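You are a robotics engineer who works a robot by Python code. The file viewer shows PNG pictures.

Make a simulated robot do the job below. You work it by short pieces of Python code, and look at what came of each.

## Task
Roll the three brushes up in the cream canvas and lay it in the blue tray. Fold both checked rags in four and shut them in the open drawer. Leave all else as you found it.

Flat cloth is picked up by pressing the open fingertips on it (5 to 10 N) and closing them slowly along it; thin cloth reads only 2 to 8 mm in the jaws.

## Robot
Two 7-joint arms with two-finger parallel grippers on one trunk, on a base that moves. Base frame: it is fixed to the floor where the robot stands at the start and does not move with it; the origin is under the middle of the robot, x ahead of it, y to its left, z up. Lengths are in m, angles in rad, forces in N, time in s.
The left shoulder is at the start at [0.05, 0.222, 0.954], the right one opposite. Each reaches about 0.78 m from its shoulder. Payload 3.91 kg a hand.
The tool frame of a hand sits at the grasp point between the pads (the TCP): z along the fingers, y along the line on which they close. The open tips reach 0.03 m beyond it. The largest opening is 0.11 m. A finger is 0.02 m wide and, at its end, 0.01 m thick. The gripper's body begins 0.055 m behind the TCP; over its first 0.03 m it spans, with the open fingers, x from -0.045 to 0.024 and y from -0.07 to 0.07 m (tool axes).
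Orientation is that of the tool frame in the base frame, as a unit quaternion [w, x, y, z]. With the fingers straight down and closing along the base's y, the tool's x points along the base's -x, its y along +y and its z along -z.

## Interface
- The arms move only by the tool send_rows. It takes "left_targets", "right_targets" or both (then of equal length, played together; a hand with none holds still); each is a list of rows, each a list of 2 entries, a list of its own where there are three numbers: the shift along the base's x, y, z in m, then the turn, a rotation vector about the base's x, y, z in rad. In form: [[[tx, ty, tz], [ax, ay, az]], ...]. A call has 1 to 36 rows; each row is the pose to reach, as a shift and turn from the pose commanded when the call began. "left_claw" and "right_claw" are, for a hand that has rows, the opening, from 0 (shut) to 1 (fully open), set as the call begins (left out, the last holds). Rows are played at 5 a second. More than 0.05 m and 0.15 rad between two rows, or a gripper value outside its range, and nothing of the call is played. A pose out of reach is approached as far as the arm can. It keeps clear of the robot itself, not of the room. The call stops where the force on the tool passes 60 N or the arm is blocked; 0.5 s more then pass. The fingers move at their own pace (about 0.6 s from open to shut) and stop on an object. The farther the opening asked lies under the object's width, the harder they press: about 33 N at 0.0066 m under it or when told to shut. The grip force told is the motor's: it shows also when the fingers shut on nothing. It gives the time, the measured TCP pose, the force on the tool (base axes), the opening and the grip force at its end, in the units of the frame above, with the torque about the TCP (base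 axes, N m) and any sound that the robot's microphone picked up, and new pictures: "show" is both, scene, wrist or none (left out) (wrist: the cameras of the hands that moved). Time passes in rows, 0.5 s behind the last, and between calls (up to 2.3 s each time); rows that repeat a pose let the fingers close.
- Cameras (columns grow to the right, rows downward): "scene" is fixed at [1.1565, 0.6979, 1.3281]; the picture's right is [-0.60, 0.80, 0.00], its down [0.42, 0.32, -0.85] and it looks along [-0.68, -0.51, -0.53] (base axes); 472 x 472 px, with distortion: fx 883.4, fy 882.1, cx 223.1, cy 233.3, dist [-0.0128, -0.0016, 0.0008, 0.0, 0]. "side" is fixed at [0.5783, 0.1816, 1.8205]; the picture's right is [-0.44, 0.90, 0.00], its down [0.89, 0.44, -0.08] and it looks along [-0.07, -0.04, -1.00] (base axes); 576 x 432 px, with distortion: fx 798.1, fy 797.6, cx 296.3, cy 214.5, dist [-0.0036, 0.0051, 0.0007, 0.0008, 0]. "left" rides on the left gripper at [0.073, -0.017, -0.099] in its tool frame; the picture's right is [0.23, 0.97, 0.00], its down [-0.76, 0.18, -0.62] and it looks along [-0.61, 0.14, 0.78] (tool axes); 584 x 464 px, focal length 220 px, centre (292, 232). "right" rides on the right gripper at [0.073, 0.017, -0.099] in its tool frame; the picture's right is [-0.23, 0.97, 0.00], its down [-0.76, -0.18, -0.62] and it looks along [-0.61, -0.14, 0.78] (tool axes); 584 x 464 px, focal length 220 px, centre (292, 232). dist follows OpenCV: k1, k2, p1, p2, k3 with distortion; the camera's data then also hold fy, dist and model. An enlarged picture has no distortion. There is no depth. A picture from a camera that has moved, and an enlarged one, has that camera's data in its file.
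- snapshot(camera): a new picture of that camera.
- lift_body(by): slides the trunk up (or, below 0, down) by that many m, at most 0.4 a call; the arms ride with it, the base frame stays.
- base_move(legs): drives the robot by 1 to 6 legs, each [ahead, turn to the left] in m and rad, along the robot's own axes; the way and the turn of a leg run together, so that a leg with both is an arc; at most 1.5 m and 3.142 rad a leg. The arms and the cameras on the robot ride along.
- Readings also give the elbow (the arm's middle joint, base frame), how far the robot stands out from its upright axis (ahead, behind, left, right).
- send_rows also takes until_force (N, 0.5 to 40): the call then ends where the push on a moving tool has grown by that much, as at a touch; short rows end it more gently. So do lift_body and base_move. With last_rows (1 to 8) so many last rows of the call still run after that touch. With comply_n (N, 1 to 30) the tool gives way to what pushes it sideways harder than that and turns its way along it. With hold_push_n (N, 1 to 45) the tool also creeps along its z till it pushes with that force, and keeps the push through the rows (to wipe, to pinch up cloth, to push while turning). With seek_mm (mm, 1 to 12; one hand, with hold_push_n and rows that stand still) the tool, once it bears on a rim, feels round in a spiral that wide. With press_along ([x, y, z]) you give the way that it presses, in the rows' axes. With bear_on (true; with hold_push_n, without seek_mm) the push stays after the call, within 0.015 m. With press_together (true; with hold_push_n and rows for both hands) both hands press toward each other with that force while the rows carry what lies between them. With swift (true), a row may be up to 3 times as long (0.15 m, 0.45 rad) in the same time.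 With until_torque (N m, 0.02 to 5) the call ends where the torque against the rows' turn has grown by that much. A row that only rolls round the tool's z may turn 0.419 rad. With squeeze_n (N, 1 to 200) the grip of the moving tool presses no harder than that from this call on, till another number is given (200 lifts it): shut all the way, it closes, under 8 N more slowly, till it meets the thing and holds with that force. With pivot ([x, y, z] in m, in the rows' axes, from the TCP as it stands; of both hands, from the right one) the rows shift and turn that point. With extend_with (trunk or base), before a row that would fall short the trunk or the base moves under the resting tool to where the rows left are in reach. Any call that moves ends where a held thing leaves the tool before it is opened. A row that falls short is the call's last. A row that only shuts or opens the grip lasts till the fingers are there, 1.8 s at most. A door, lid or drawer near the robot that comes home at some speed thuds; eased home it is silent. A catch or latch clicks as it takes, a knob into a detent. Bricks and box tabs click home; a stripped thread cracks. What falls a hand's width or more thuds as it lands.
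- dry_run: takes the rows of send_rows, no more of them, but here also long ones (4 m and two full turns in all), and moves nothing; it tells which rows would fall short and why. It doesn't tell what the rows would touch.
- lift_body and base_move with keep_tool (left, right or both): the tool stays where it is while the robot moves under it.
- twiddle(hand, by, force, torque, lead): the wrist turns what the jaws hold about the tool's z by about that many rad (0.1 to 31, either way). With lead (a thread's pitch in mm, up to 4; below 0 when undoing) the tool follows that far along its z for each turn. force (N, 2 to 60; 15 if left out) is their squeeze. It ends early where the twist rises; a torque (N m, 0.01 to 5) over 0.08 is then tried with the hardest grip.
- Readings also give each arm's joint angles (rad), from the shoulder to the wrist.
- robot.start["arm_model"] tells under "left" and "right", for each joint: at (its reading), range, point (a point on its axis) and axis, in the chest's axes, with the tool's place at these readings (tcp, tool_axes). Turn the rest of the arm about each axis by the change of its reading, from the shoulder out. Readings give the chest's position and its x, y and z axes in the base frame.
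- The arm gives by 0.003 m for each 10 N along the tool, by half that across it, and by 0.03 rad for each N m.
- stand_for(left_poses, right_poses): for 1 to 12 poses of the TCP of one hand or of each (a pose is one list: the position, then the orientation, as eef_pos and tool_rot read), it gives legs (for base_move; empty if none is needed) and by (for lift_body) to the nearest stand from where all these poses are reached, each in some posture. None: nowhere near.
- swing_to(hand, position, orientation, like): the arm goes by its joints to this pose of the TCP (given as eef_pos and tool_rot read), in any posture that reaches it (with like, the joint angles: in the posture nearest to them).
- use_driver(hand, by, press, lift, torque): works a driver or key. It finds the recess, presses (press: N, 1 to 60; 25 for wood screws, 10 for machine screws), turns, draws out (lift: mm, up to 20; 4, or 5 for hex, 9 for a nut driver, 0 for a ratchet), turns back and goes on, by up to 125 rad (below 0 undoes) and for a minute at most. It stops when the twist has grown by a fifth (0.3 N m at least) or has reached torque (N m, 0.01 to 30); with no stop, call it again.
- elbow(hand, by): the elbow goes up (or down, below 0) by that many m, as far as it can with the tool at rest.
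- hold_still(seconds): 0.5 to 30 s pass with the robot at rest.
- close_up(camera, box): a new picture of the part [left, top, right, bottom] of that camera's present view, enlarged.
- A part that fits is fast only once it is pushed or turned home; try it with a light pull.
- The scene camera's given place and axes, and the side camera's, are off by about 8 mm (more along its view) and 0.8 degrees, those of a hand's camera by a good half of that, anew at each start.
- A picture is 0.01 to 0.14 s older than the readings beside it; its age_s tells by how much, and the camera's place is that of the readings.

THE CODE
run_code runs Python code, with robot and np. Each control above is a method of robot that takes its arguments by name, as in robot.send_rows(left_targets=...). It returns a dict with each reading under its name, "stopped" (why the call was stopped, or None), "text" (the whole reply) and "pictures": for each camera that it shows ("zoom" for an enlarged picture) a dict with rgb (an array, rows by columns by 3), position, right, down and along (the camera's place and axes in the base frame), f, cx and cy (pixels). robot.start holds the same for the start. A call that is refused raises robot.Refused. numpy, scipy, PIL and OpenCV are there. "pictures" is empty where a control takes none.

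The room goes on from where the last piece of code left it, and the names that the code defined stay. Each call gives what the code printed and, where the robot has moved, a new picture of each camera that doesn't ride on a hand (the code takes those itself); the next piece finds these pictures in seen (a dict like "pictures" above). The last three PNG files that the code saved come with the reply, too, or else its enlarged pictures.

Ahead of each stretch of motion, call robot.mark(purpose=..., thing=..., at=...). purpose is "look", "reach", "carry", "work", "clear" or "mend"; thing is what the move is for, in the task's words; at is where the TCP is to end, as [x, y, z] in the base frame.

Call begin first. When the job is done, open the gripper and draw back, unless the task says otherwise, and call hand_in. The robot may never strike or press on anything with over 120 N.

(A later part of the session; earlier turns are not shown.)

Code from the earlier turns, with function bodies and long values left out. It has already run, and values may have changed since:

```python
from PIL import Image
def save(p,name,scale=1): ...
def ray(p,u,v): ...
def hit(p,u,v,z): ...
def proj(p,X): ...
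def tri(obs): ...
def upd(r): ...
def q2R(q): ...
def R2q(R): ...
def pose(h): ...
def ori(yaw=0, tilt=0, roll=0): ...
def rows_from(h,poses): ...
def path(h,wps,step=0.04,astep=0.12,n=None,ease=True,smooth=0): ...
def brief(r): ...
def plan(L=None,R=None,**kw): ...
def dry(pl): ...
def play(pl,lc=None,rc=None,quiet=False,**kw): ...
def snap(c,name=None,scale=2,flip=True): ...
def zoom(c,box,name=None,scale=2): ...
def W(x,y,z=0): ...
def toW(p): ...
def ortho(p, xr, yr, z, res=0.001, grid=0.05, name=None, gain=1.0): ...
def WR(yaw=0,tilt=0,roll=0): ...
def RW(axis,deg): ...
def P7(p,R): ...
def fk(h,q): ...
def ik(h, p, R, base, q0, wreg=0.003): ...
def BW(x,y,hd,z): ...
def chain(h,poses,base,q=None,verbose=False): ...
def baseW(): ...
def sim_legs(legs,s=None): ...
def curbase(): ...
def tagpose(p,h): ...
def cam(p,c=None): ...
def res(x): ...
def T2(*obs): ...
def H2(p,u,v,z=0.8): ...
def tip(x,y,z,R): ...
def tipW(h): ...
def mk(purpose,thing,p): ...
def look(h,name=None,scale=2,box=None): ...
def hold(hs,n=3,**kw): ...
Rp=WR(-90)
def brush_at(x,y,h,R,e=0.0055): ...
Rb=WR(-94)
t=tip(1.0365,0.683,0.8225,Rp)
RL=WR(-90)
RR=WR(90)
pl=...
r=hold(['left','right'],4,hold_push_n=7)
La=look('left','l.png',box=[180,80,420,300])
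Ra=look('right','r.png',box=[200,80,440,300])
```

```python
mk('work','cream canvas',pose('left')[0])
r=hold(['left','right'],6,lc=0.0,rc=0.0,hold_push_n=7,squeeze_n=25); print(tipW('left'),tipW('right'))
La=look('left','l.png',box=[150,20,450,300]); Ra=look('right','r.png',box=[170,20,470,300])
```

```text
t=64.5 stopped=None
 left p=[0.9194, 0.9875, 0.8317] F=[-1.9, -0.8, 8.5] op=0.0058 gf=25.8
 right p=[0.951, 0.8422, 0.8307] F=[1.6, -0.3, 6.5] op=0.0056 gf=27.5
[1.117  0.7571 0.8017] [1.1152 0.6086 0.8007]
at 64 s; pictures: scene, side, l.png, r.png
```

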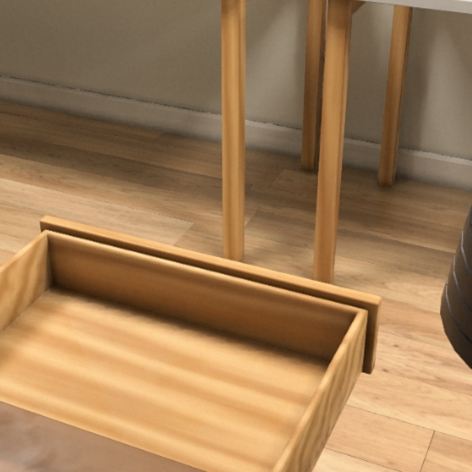

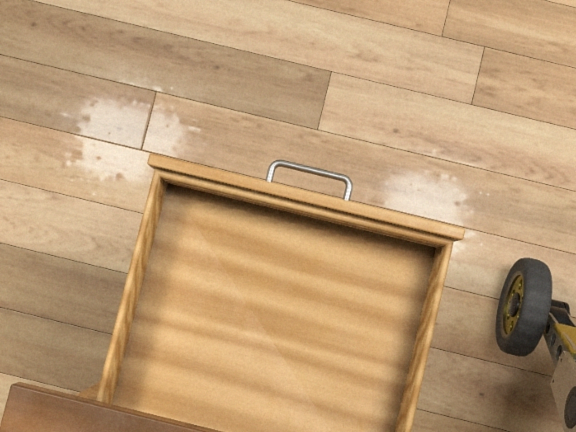

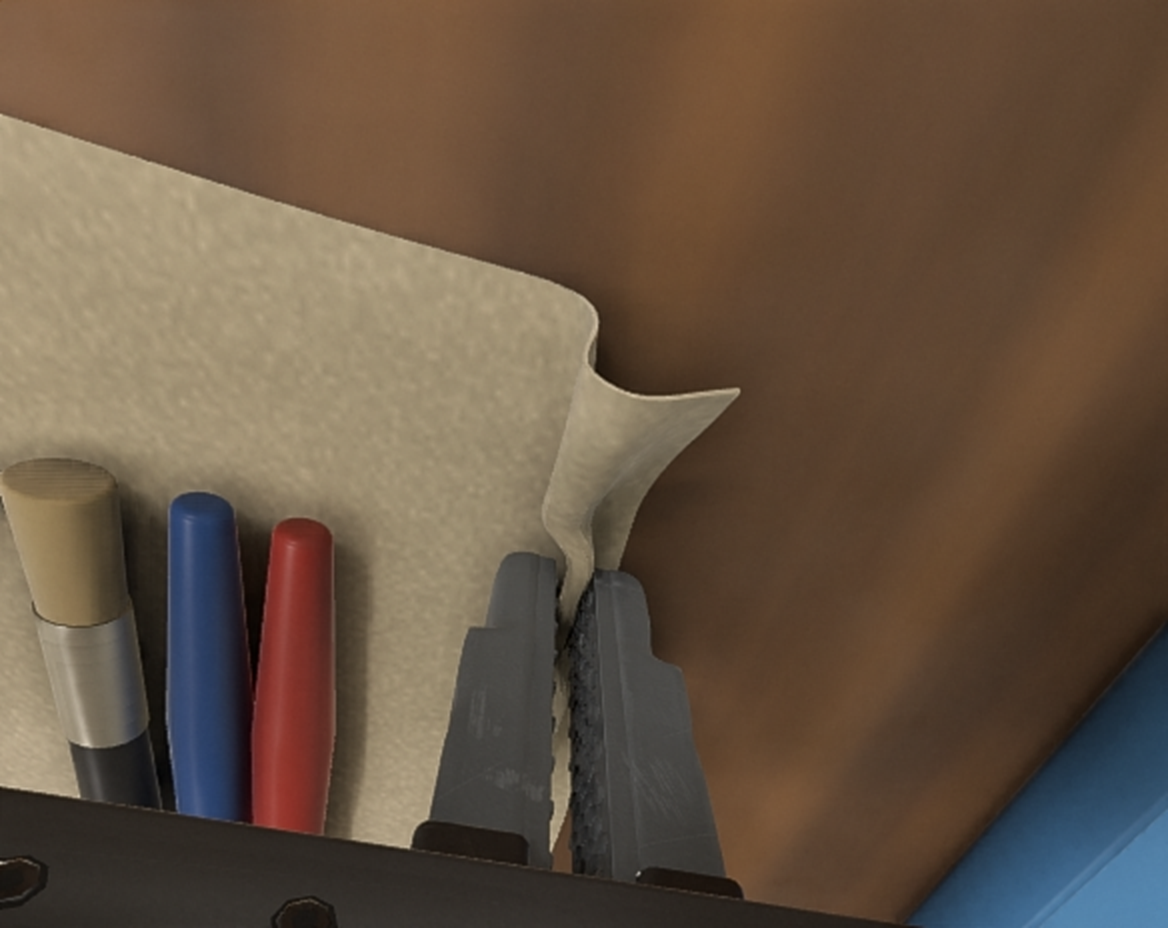

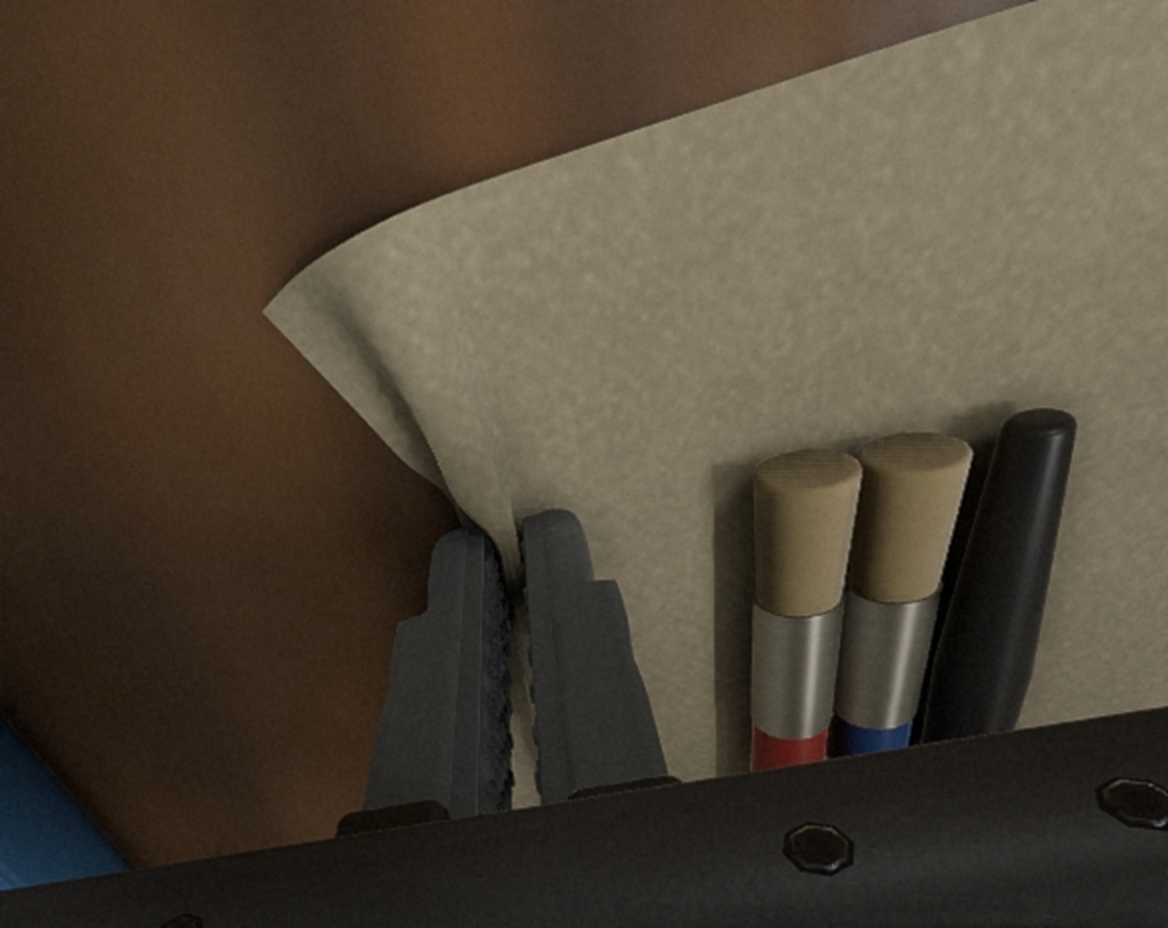

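```python
La=look('left'); Ra=look('right')
a=ortho(cam(La),(0.96,1.16),(0.68,0.85),0.81,0.0003,0.02); b_=ortho(cam(Ra),(0.96,1.16),(0.52,0.69),0.81,0.0003,0.02,gain=1.3)
Image.fromarray(np.hstack([a,b_])).save('o.png')
```

```text
at 64 s; pictures: o.png
```

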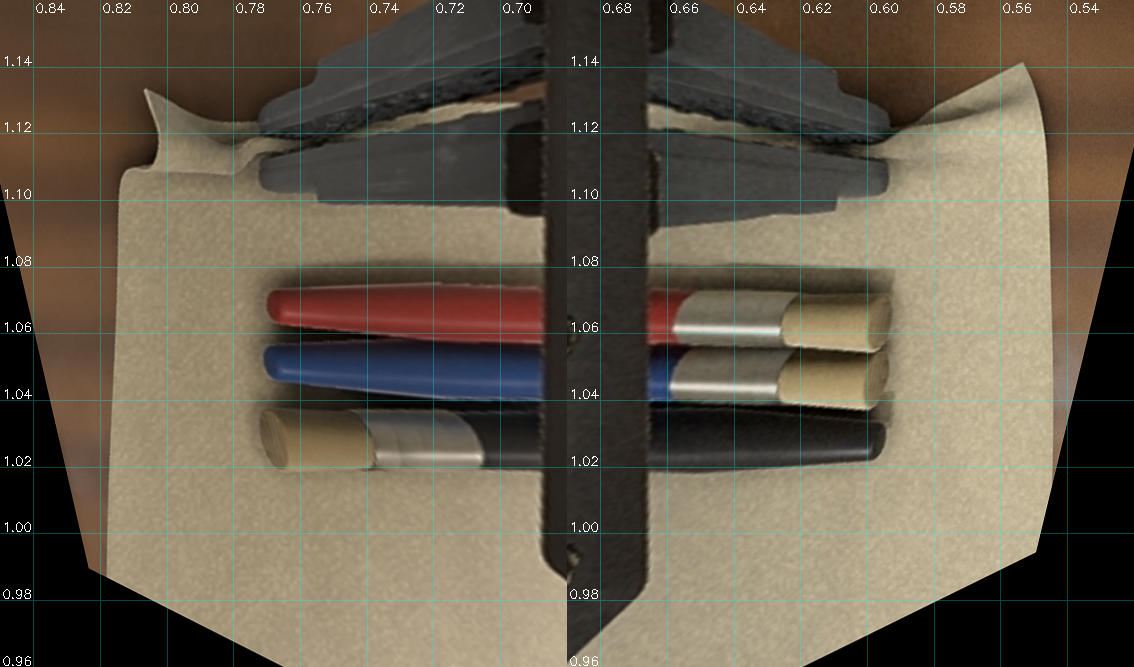

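```python
YL,YR=0.758,0.608
def both(seq,step=0.012,astep=0.1,yl=None,yr=None,**kw):
    yl=YL if yl is None else yl; yr=YR if yr is None else yr
    return plan(L=[tip(x,yl,z,RW('y',a)*RL) for x,z,a in seq],R=[tip(x,yr,z,RW('y',a)*RR) for x,z,a in seq],step=step,astep=astep,**kw)
pl=both([(1.108,0.822,0),(1.088,0.845,-8),(1.06,0.862,-18),(1.035,0.861,-30)],smooth=0.5)
mk('work','cream canvas',pl['left'][-1][0])
r=play(pl)
La=look('left','l.png',box=[130,0,450,300]); Ra=look('right','r.png',box=[150,0,470,300])
```

```text
t=67.2 stopped=None
 left p=[0.8252, 0.9668, 0.884] F=[-1.4, -1.2, 0.1] op=0.0058 gf=25.2
 right p=[0.8588, 0.8198, 0.8842] F=[0.3, 0.4, 2.2] op=0.0056 gf=27.0
at 67 s; pictures: scene, side, l.png, r.png
```

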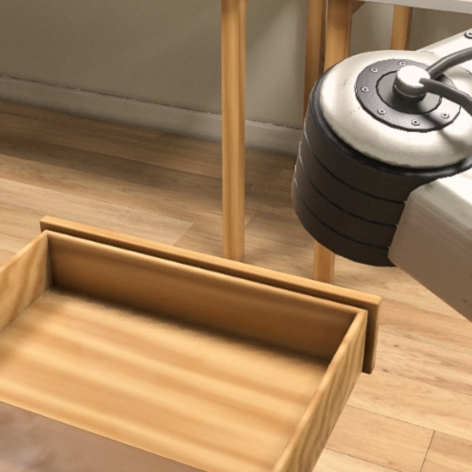

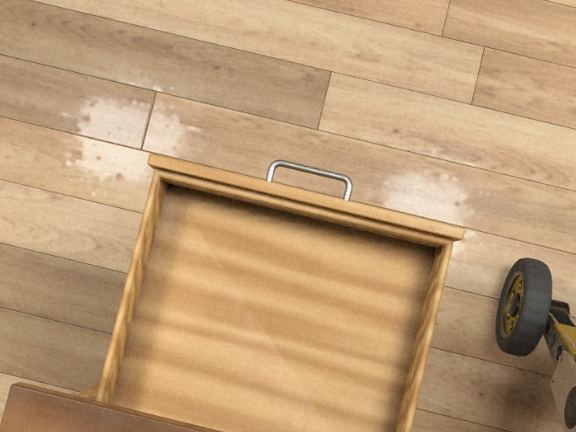

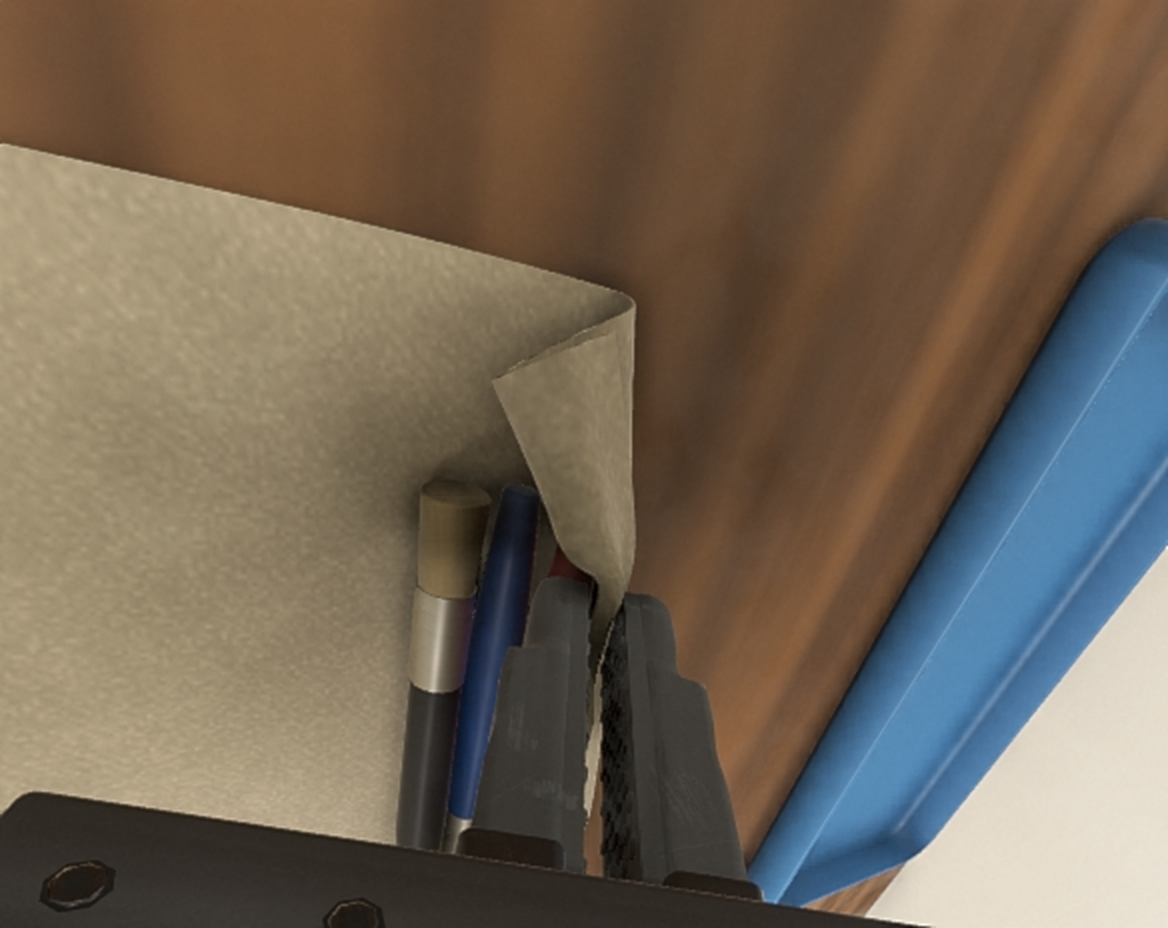

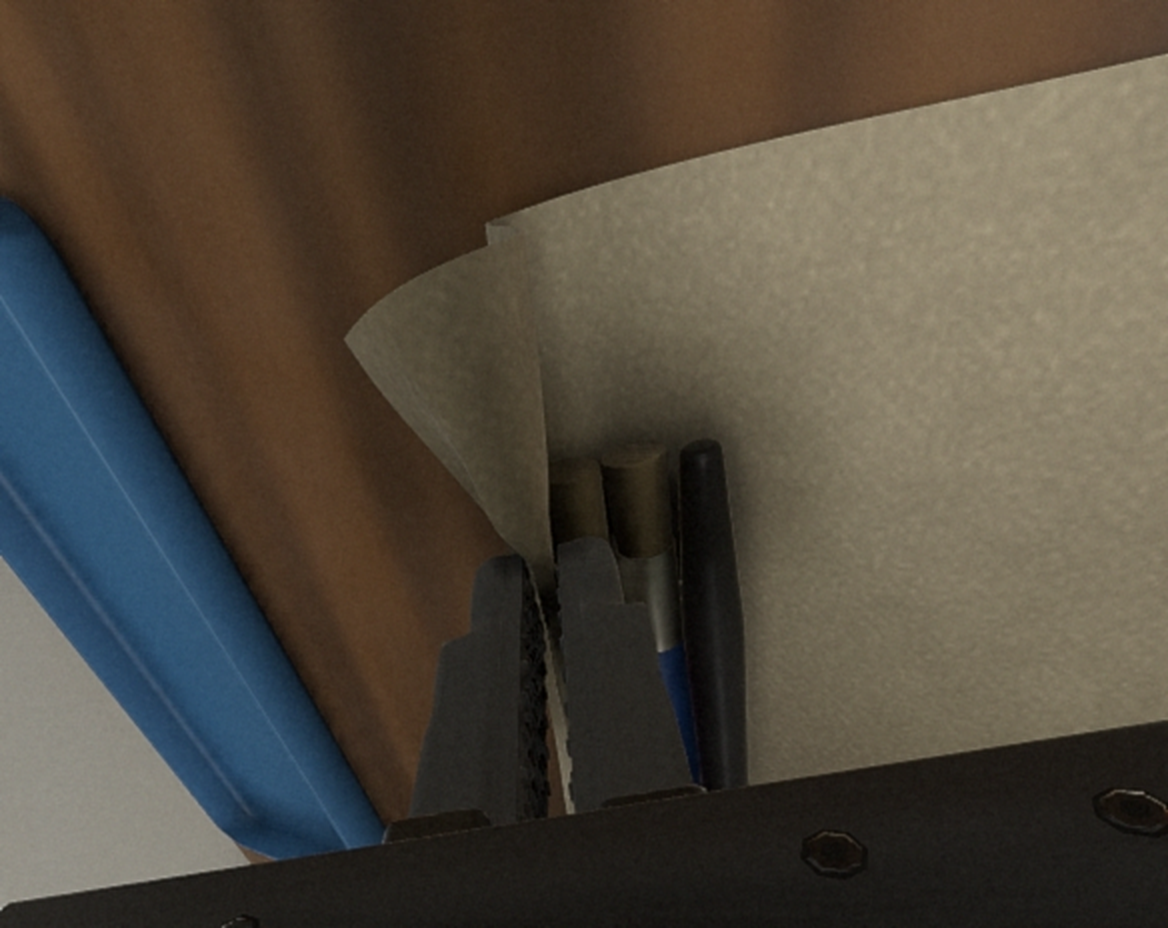

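```python
def both_ortho(xr,z,name='o.png',res=0.0003,yl=(0.68,0.85),yr=(0.52,0.69)):
    La=look('left'); Ra=look('right')
    a=ortho(cam(La),xr,yl,z,res,0.02); b_=ortho(cam(Ra),xr,yr,z,res,0.02,gain=1.4)
    Image.fromarray(np.hstack([a,b_])).save(name); return La,Ra
La,Ra=both_ortho((0.84,1.14),0.81,res=0.00035)
save(La,'l.png');save(Ra,'r.png')
```

```text
at 67 s; pictures: o.png, l.png, r.png
```

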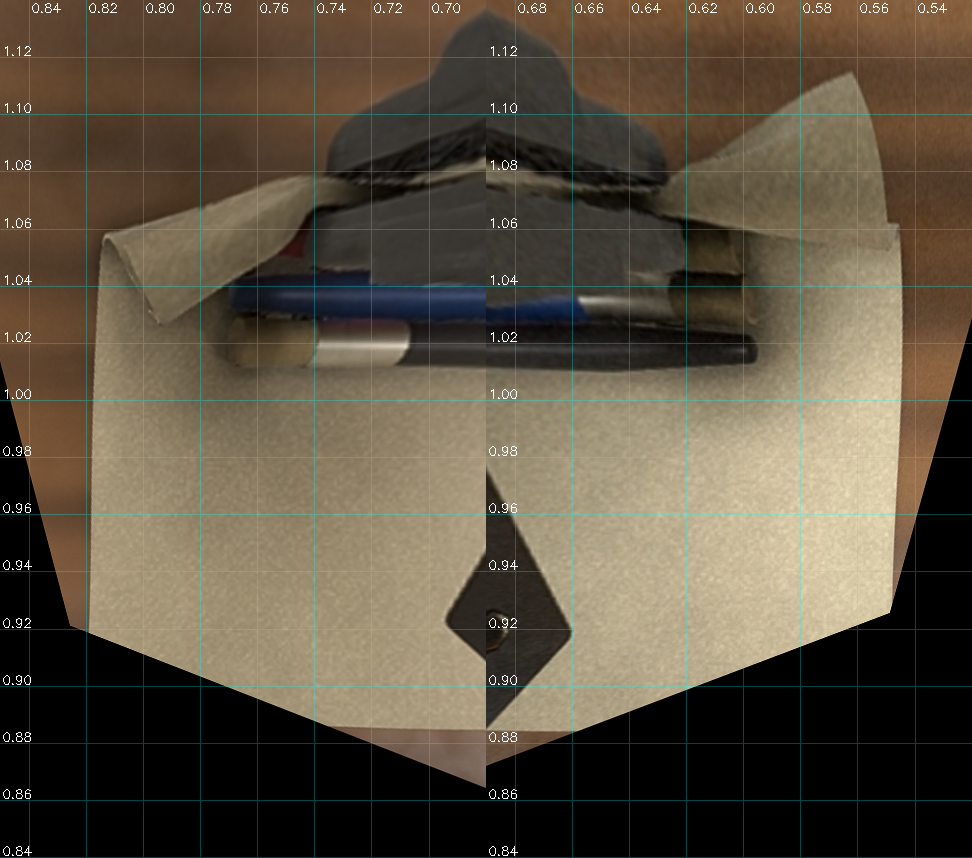

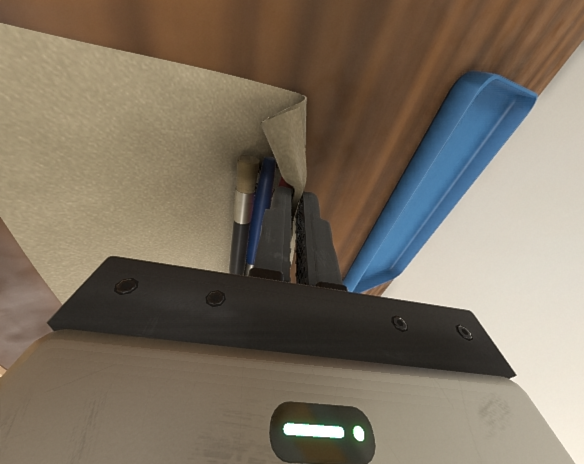

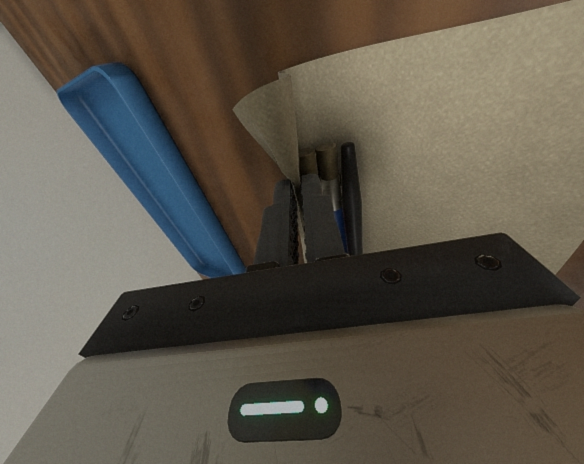

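```python
pl=both([(1.015,0.848,-45),(1.0,0.828,-55)],smooth=0.5)
mk('work','cream canvas',pl['left'][-1][0]); dry(pl)
r=play(pl)
La=look('left','l.png',box=[130,0,450,300]); Ra=look('right','r.png',box=[150,0,470,300])
_=both_ortho((0.84,1.14),0.81,res=0.00035)
```

```text
DRY every row is in reach
t=69.2 stopped=None
 left p=[0.7811, 0.9567, 0.8446] F=[0.3, -0.2, -1.5] op=0.002 gf=33.1
 right p=[0.8144, 0.8104, 0.8449] F=[-0.2, 0.1, 3.2] op=0.002 gf=32.7
at 69 s; pictures: scene, side, l.png, r.png, o.png
```

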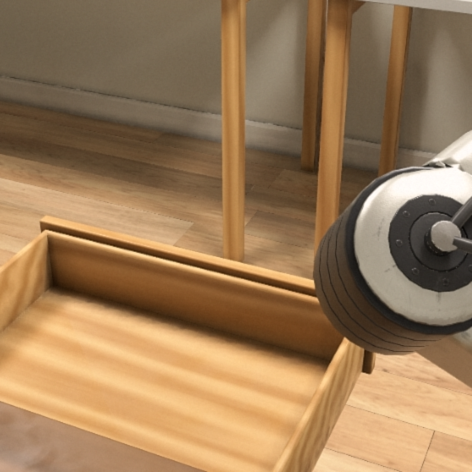

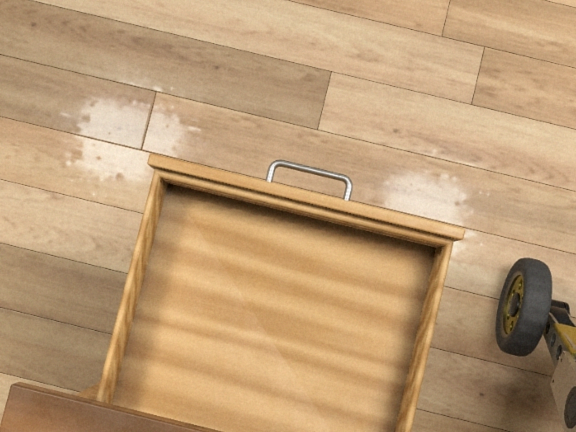

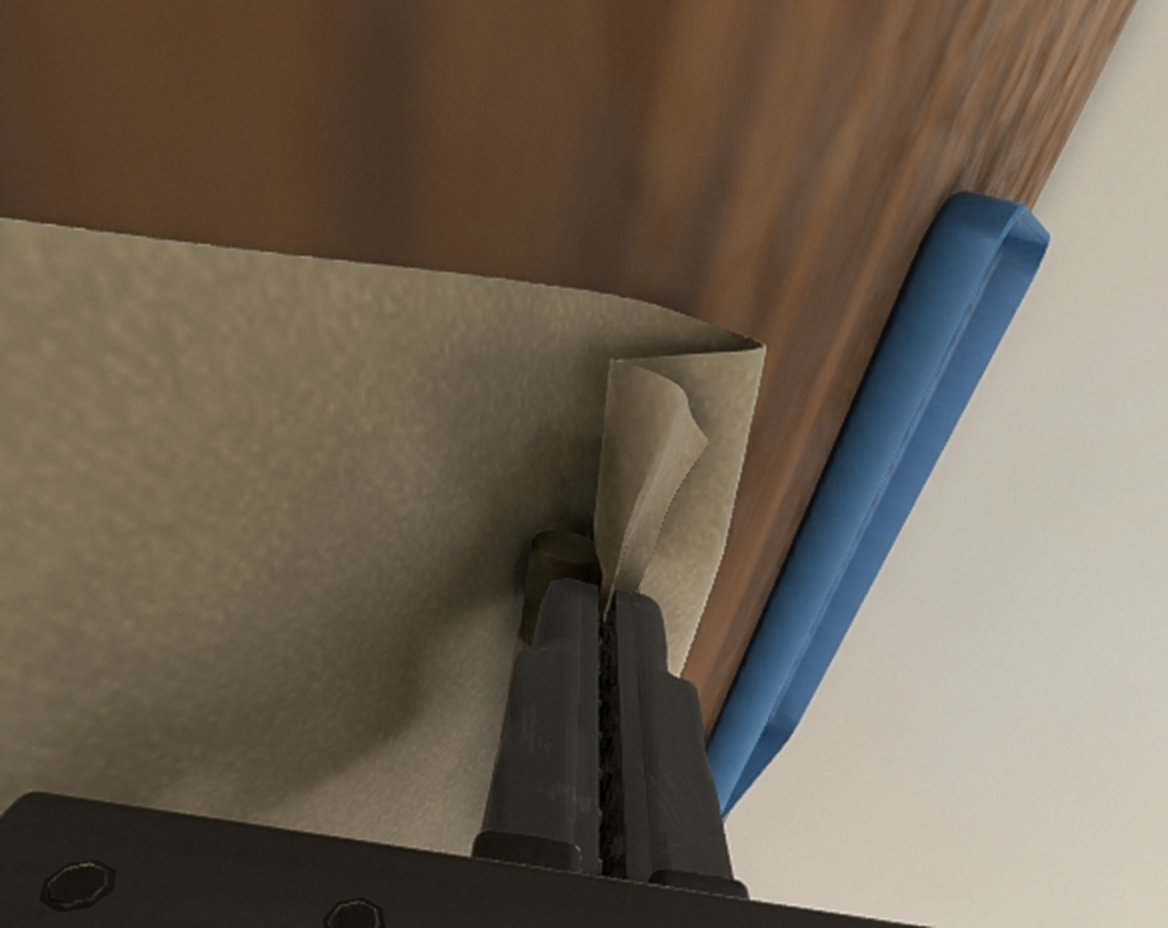

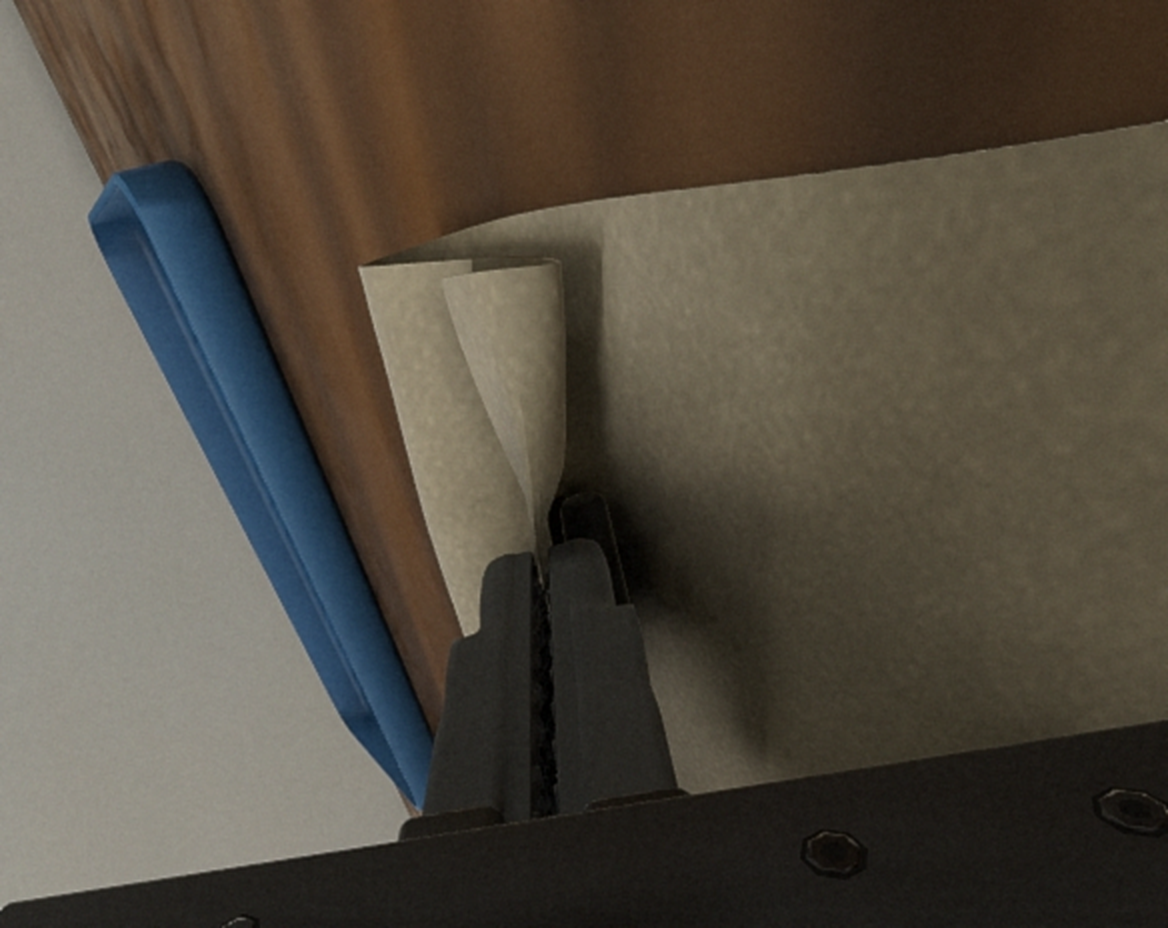

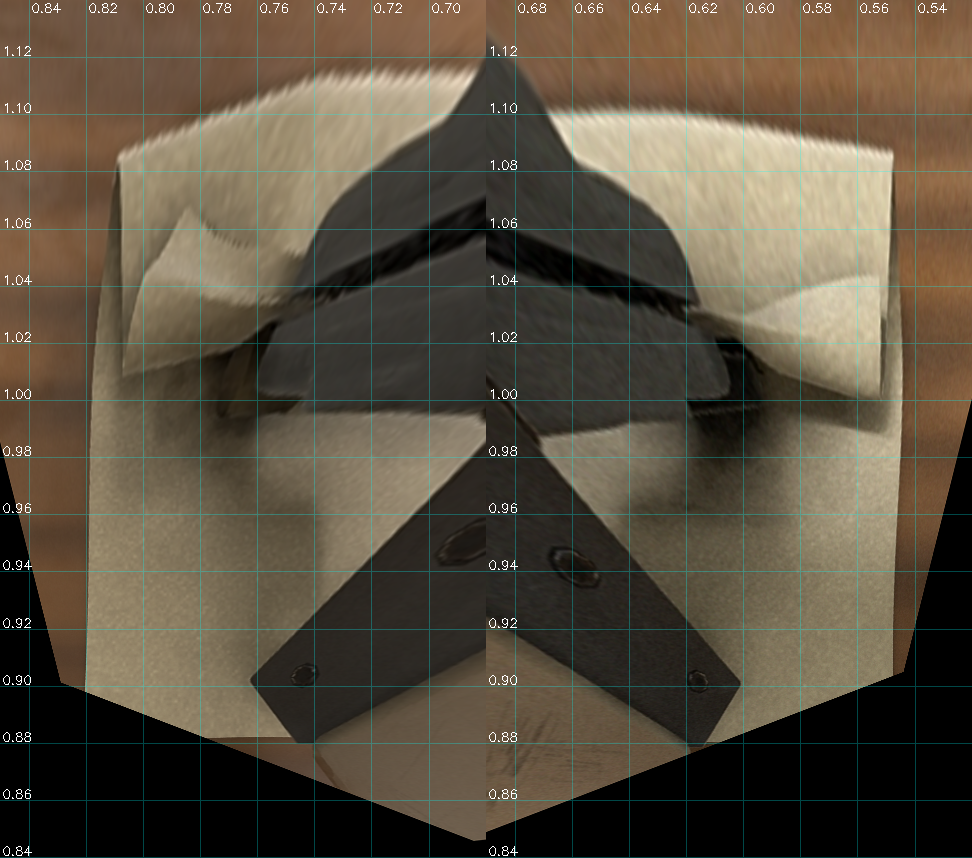

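```python
r=hold(['left','right'],2,lc=0.2,rc=0.2,quiet=True)
pl=both([(0.975,0.84,-50),(0.99,0.875,-15),(1.015,0.875,0)],step=0.02,astep=0.13,smooth=0.5)
mk('clear','cream canvas',pl['left'][-1][0])
r=play(pl)
La=look('left','l.png',box=[130,0,450,300]); Ra=look('right','r.png',box=[150,0,470,300])
_=both_ortho((0.84,1.14),0.815,res=0.00035)
```

```text
t=72.6 stopped=None
 left p=[0.8201, 0.965, 0.9052] F=[-1.4, -1.6, -0.8] op=0.022 gf=0.1
 right p=[0.8541, 0.819, 0.9053] F=[0.3, 0.8, 1.4] op=0.022 gf=0.1
at 73 s; pictures: scene, side, l.png, r.png, o.png
```

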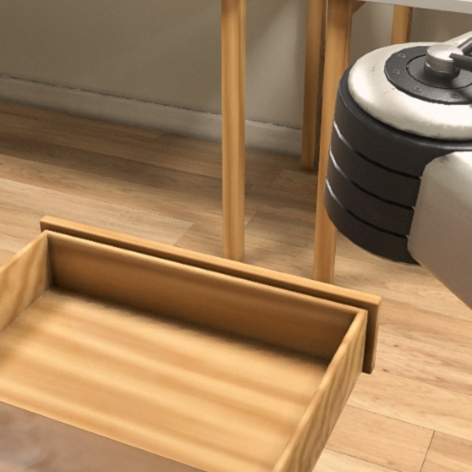

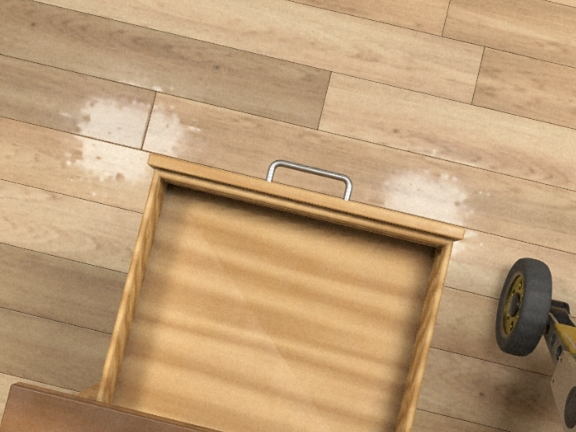

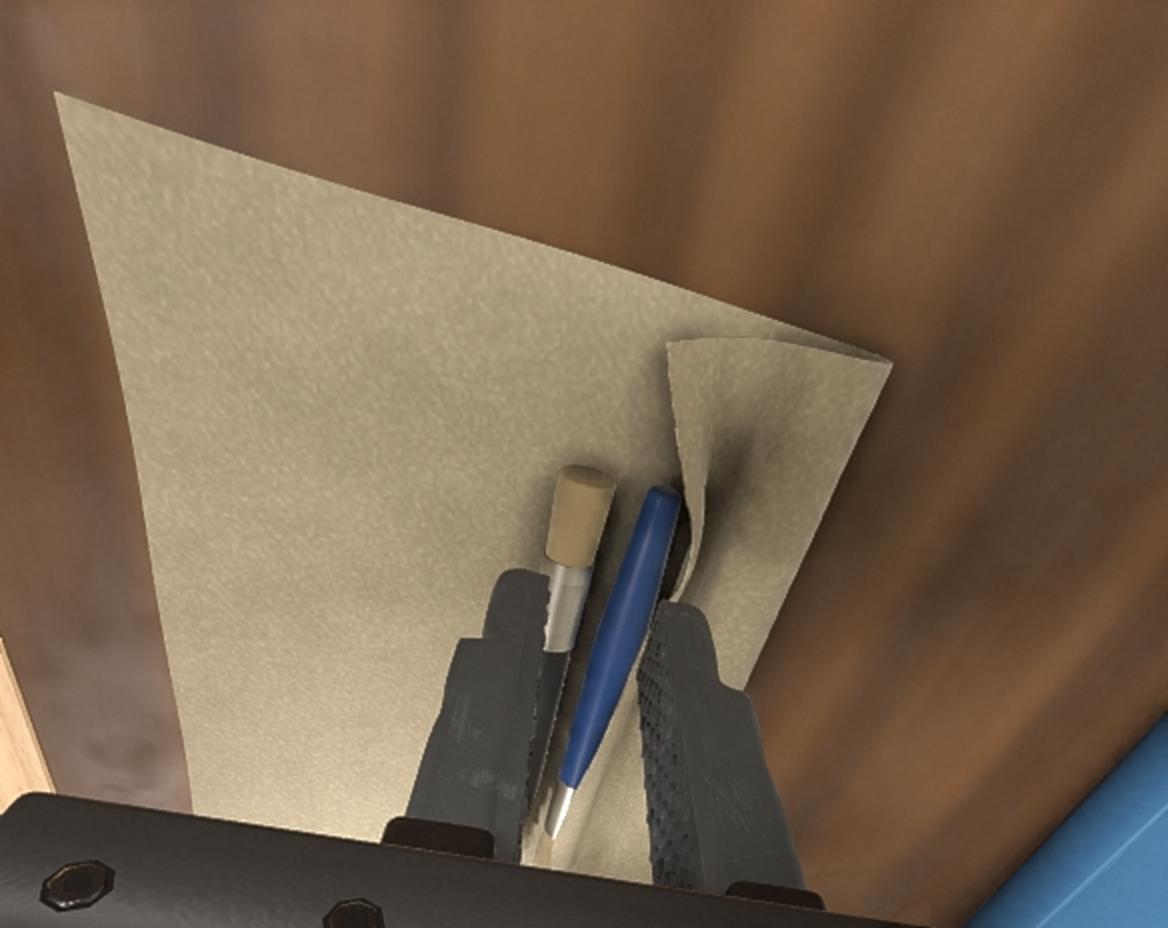

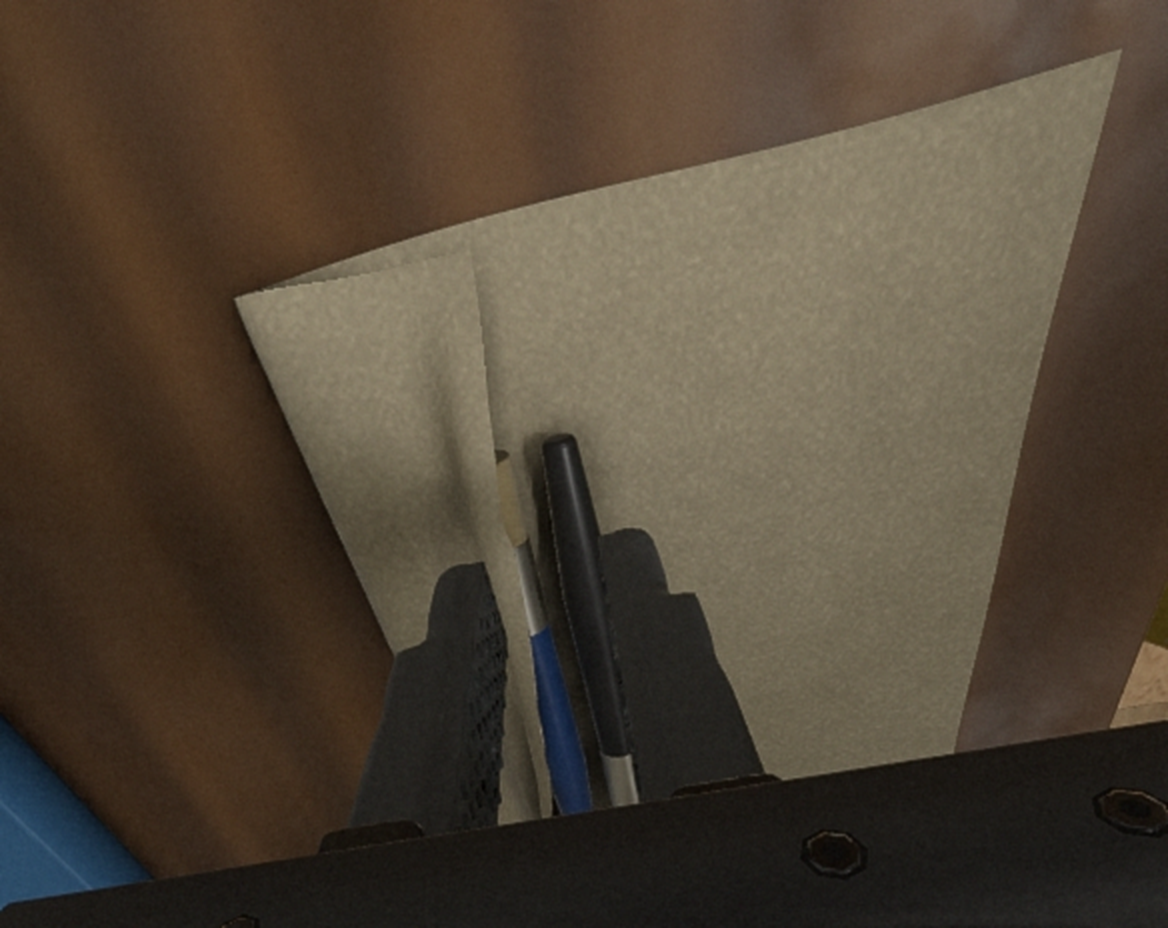

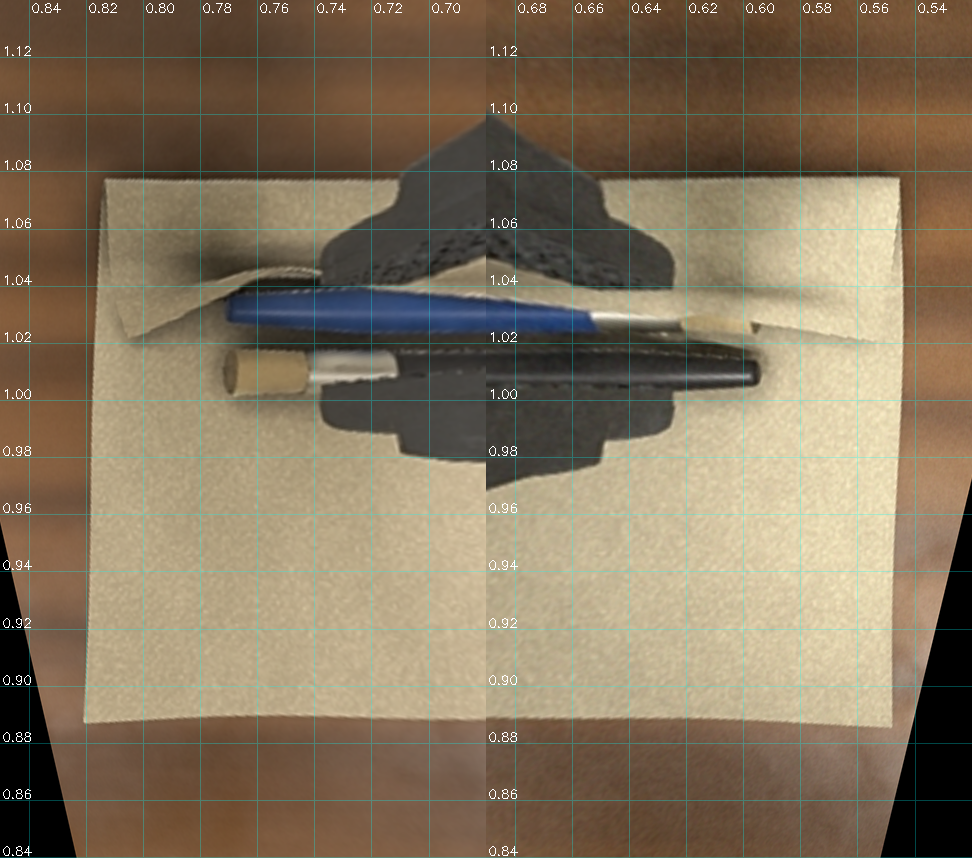

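```python
def enh(p,name,g=1.0,scale=2,lo=None):
    im=p['rgb'].astype(float); a,b=np.percentile(im,[0.5,99.7]); im=np.clip((im-a)/(b-a),0,1)**g*255
    Image.fromarray(im.astype(np.uint8)).resize((int(p['rgb'].shape[1]*scale),int(p['rgb'].shape[0]*scale)),Image.LANCZOS).save(name)
Lz=look('left',box=[270,90,390,210]); Rz=look('right',box=[190,70,320,200]); enh(Lz,'l.png',0.8); enh(Rz,'r.png',0.9)
```

```text
at 73 s; pictures: l.png, r.png
```

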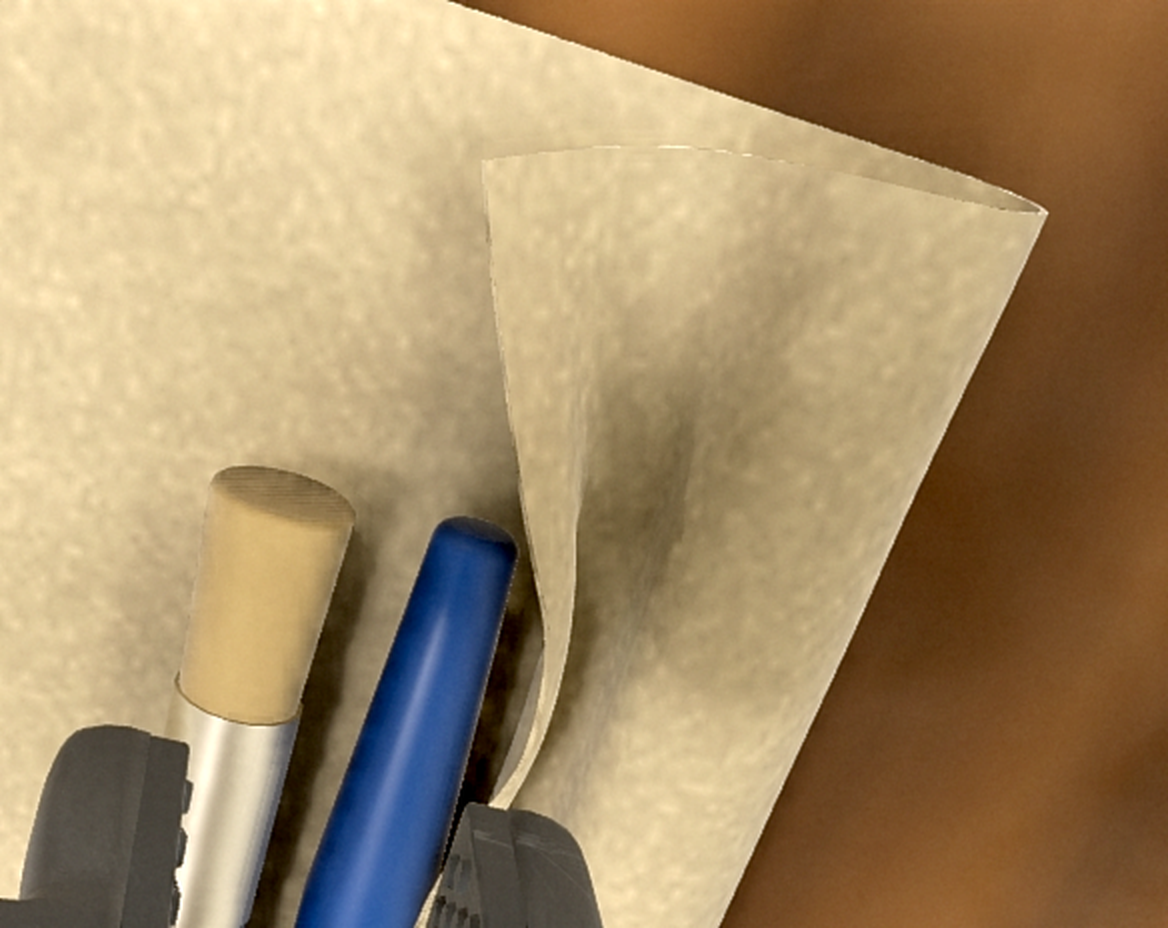

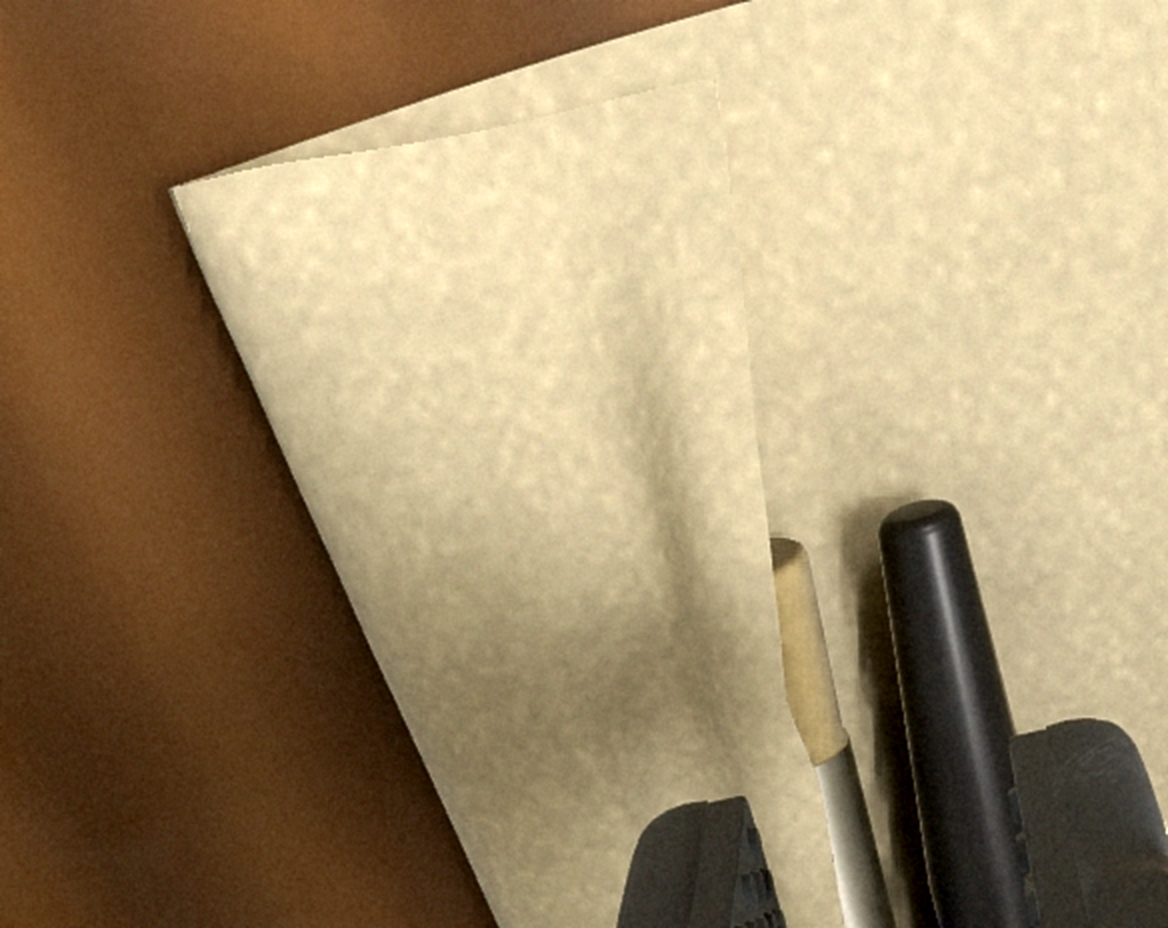

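```python
pl=plan(L=[tip(1.041,YL,0.845,RL),tip(1.041,YL,0.8205,RL)],R=[tip(1.037,YR,0.845,RR),tip(1.037,YR,0.8195,RR)],step=0.012,smooth=0.5)
mk('mend','cream canvas',pl['left'][-1][0])
r=play(pl,lc=0.29,rc=0.29); print(tipW('left'),tipW('right'))
La=look('left','l.png',box=[200,60,400,260]); Ra=look('right','r.png',box=[200,60,400,260])
```

```text
t=74.4 stopped=None
 left p=[0.8458, 0.9723, 0.8503] F=[-0.9, -0.5, -0.2] op=0.0319 gf=0.1
 right p=[0.8746, 0.8246, 0.849] F=[-0.2, -0.7, 0.2] op=0.032 gf=0.2
[1.0415 0.7589 0.8203] [1.0367 0.6085 0.819 ]
at 74 s; pictures: scene, side, l.png, r.png
```

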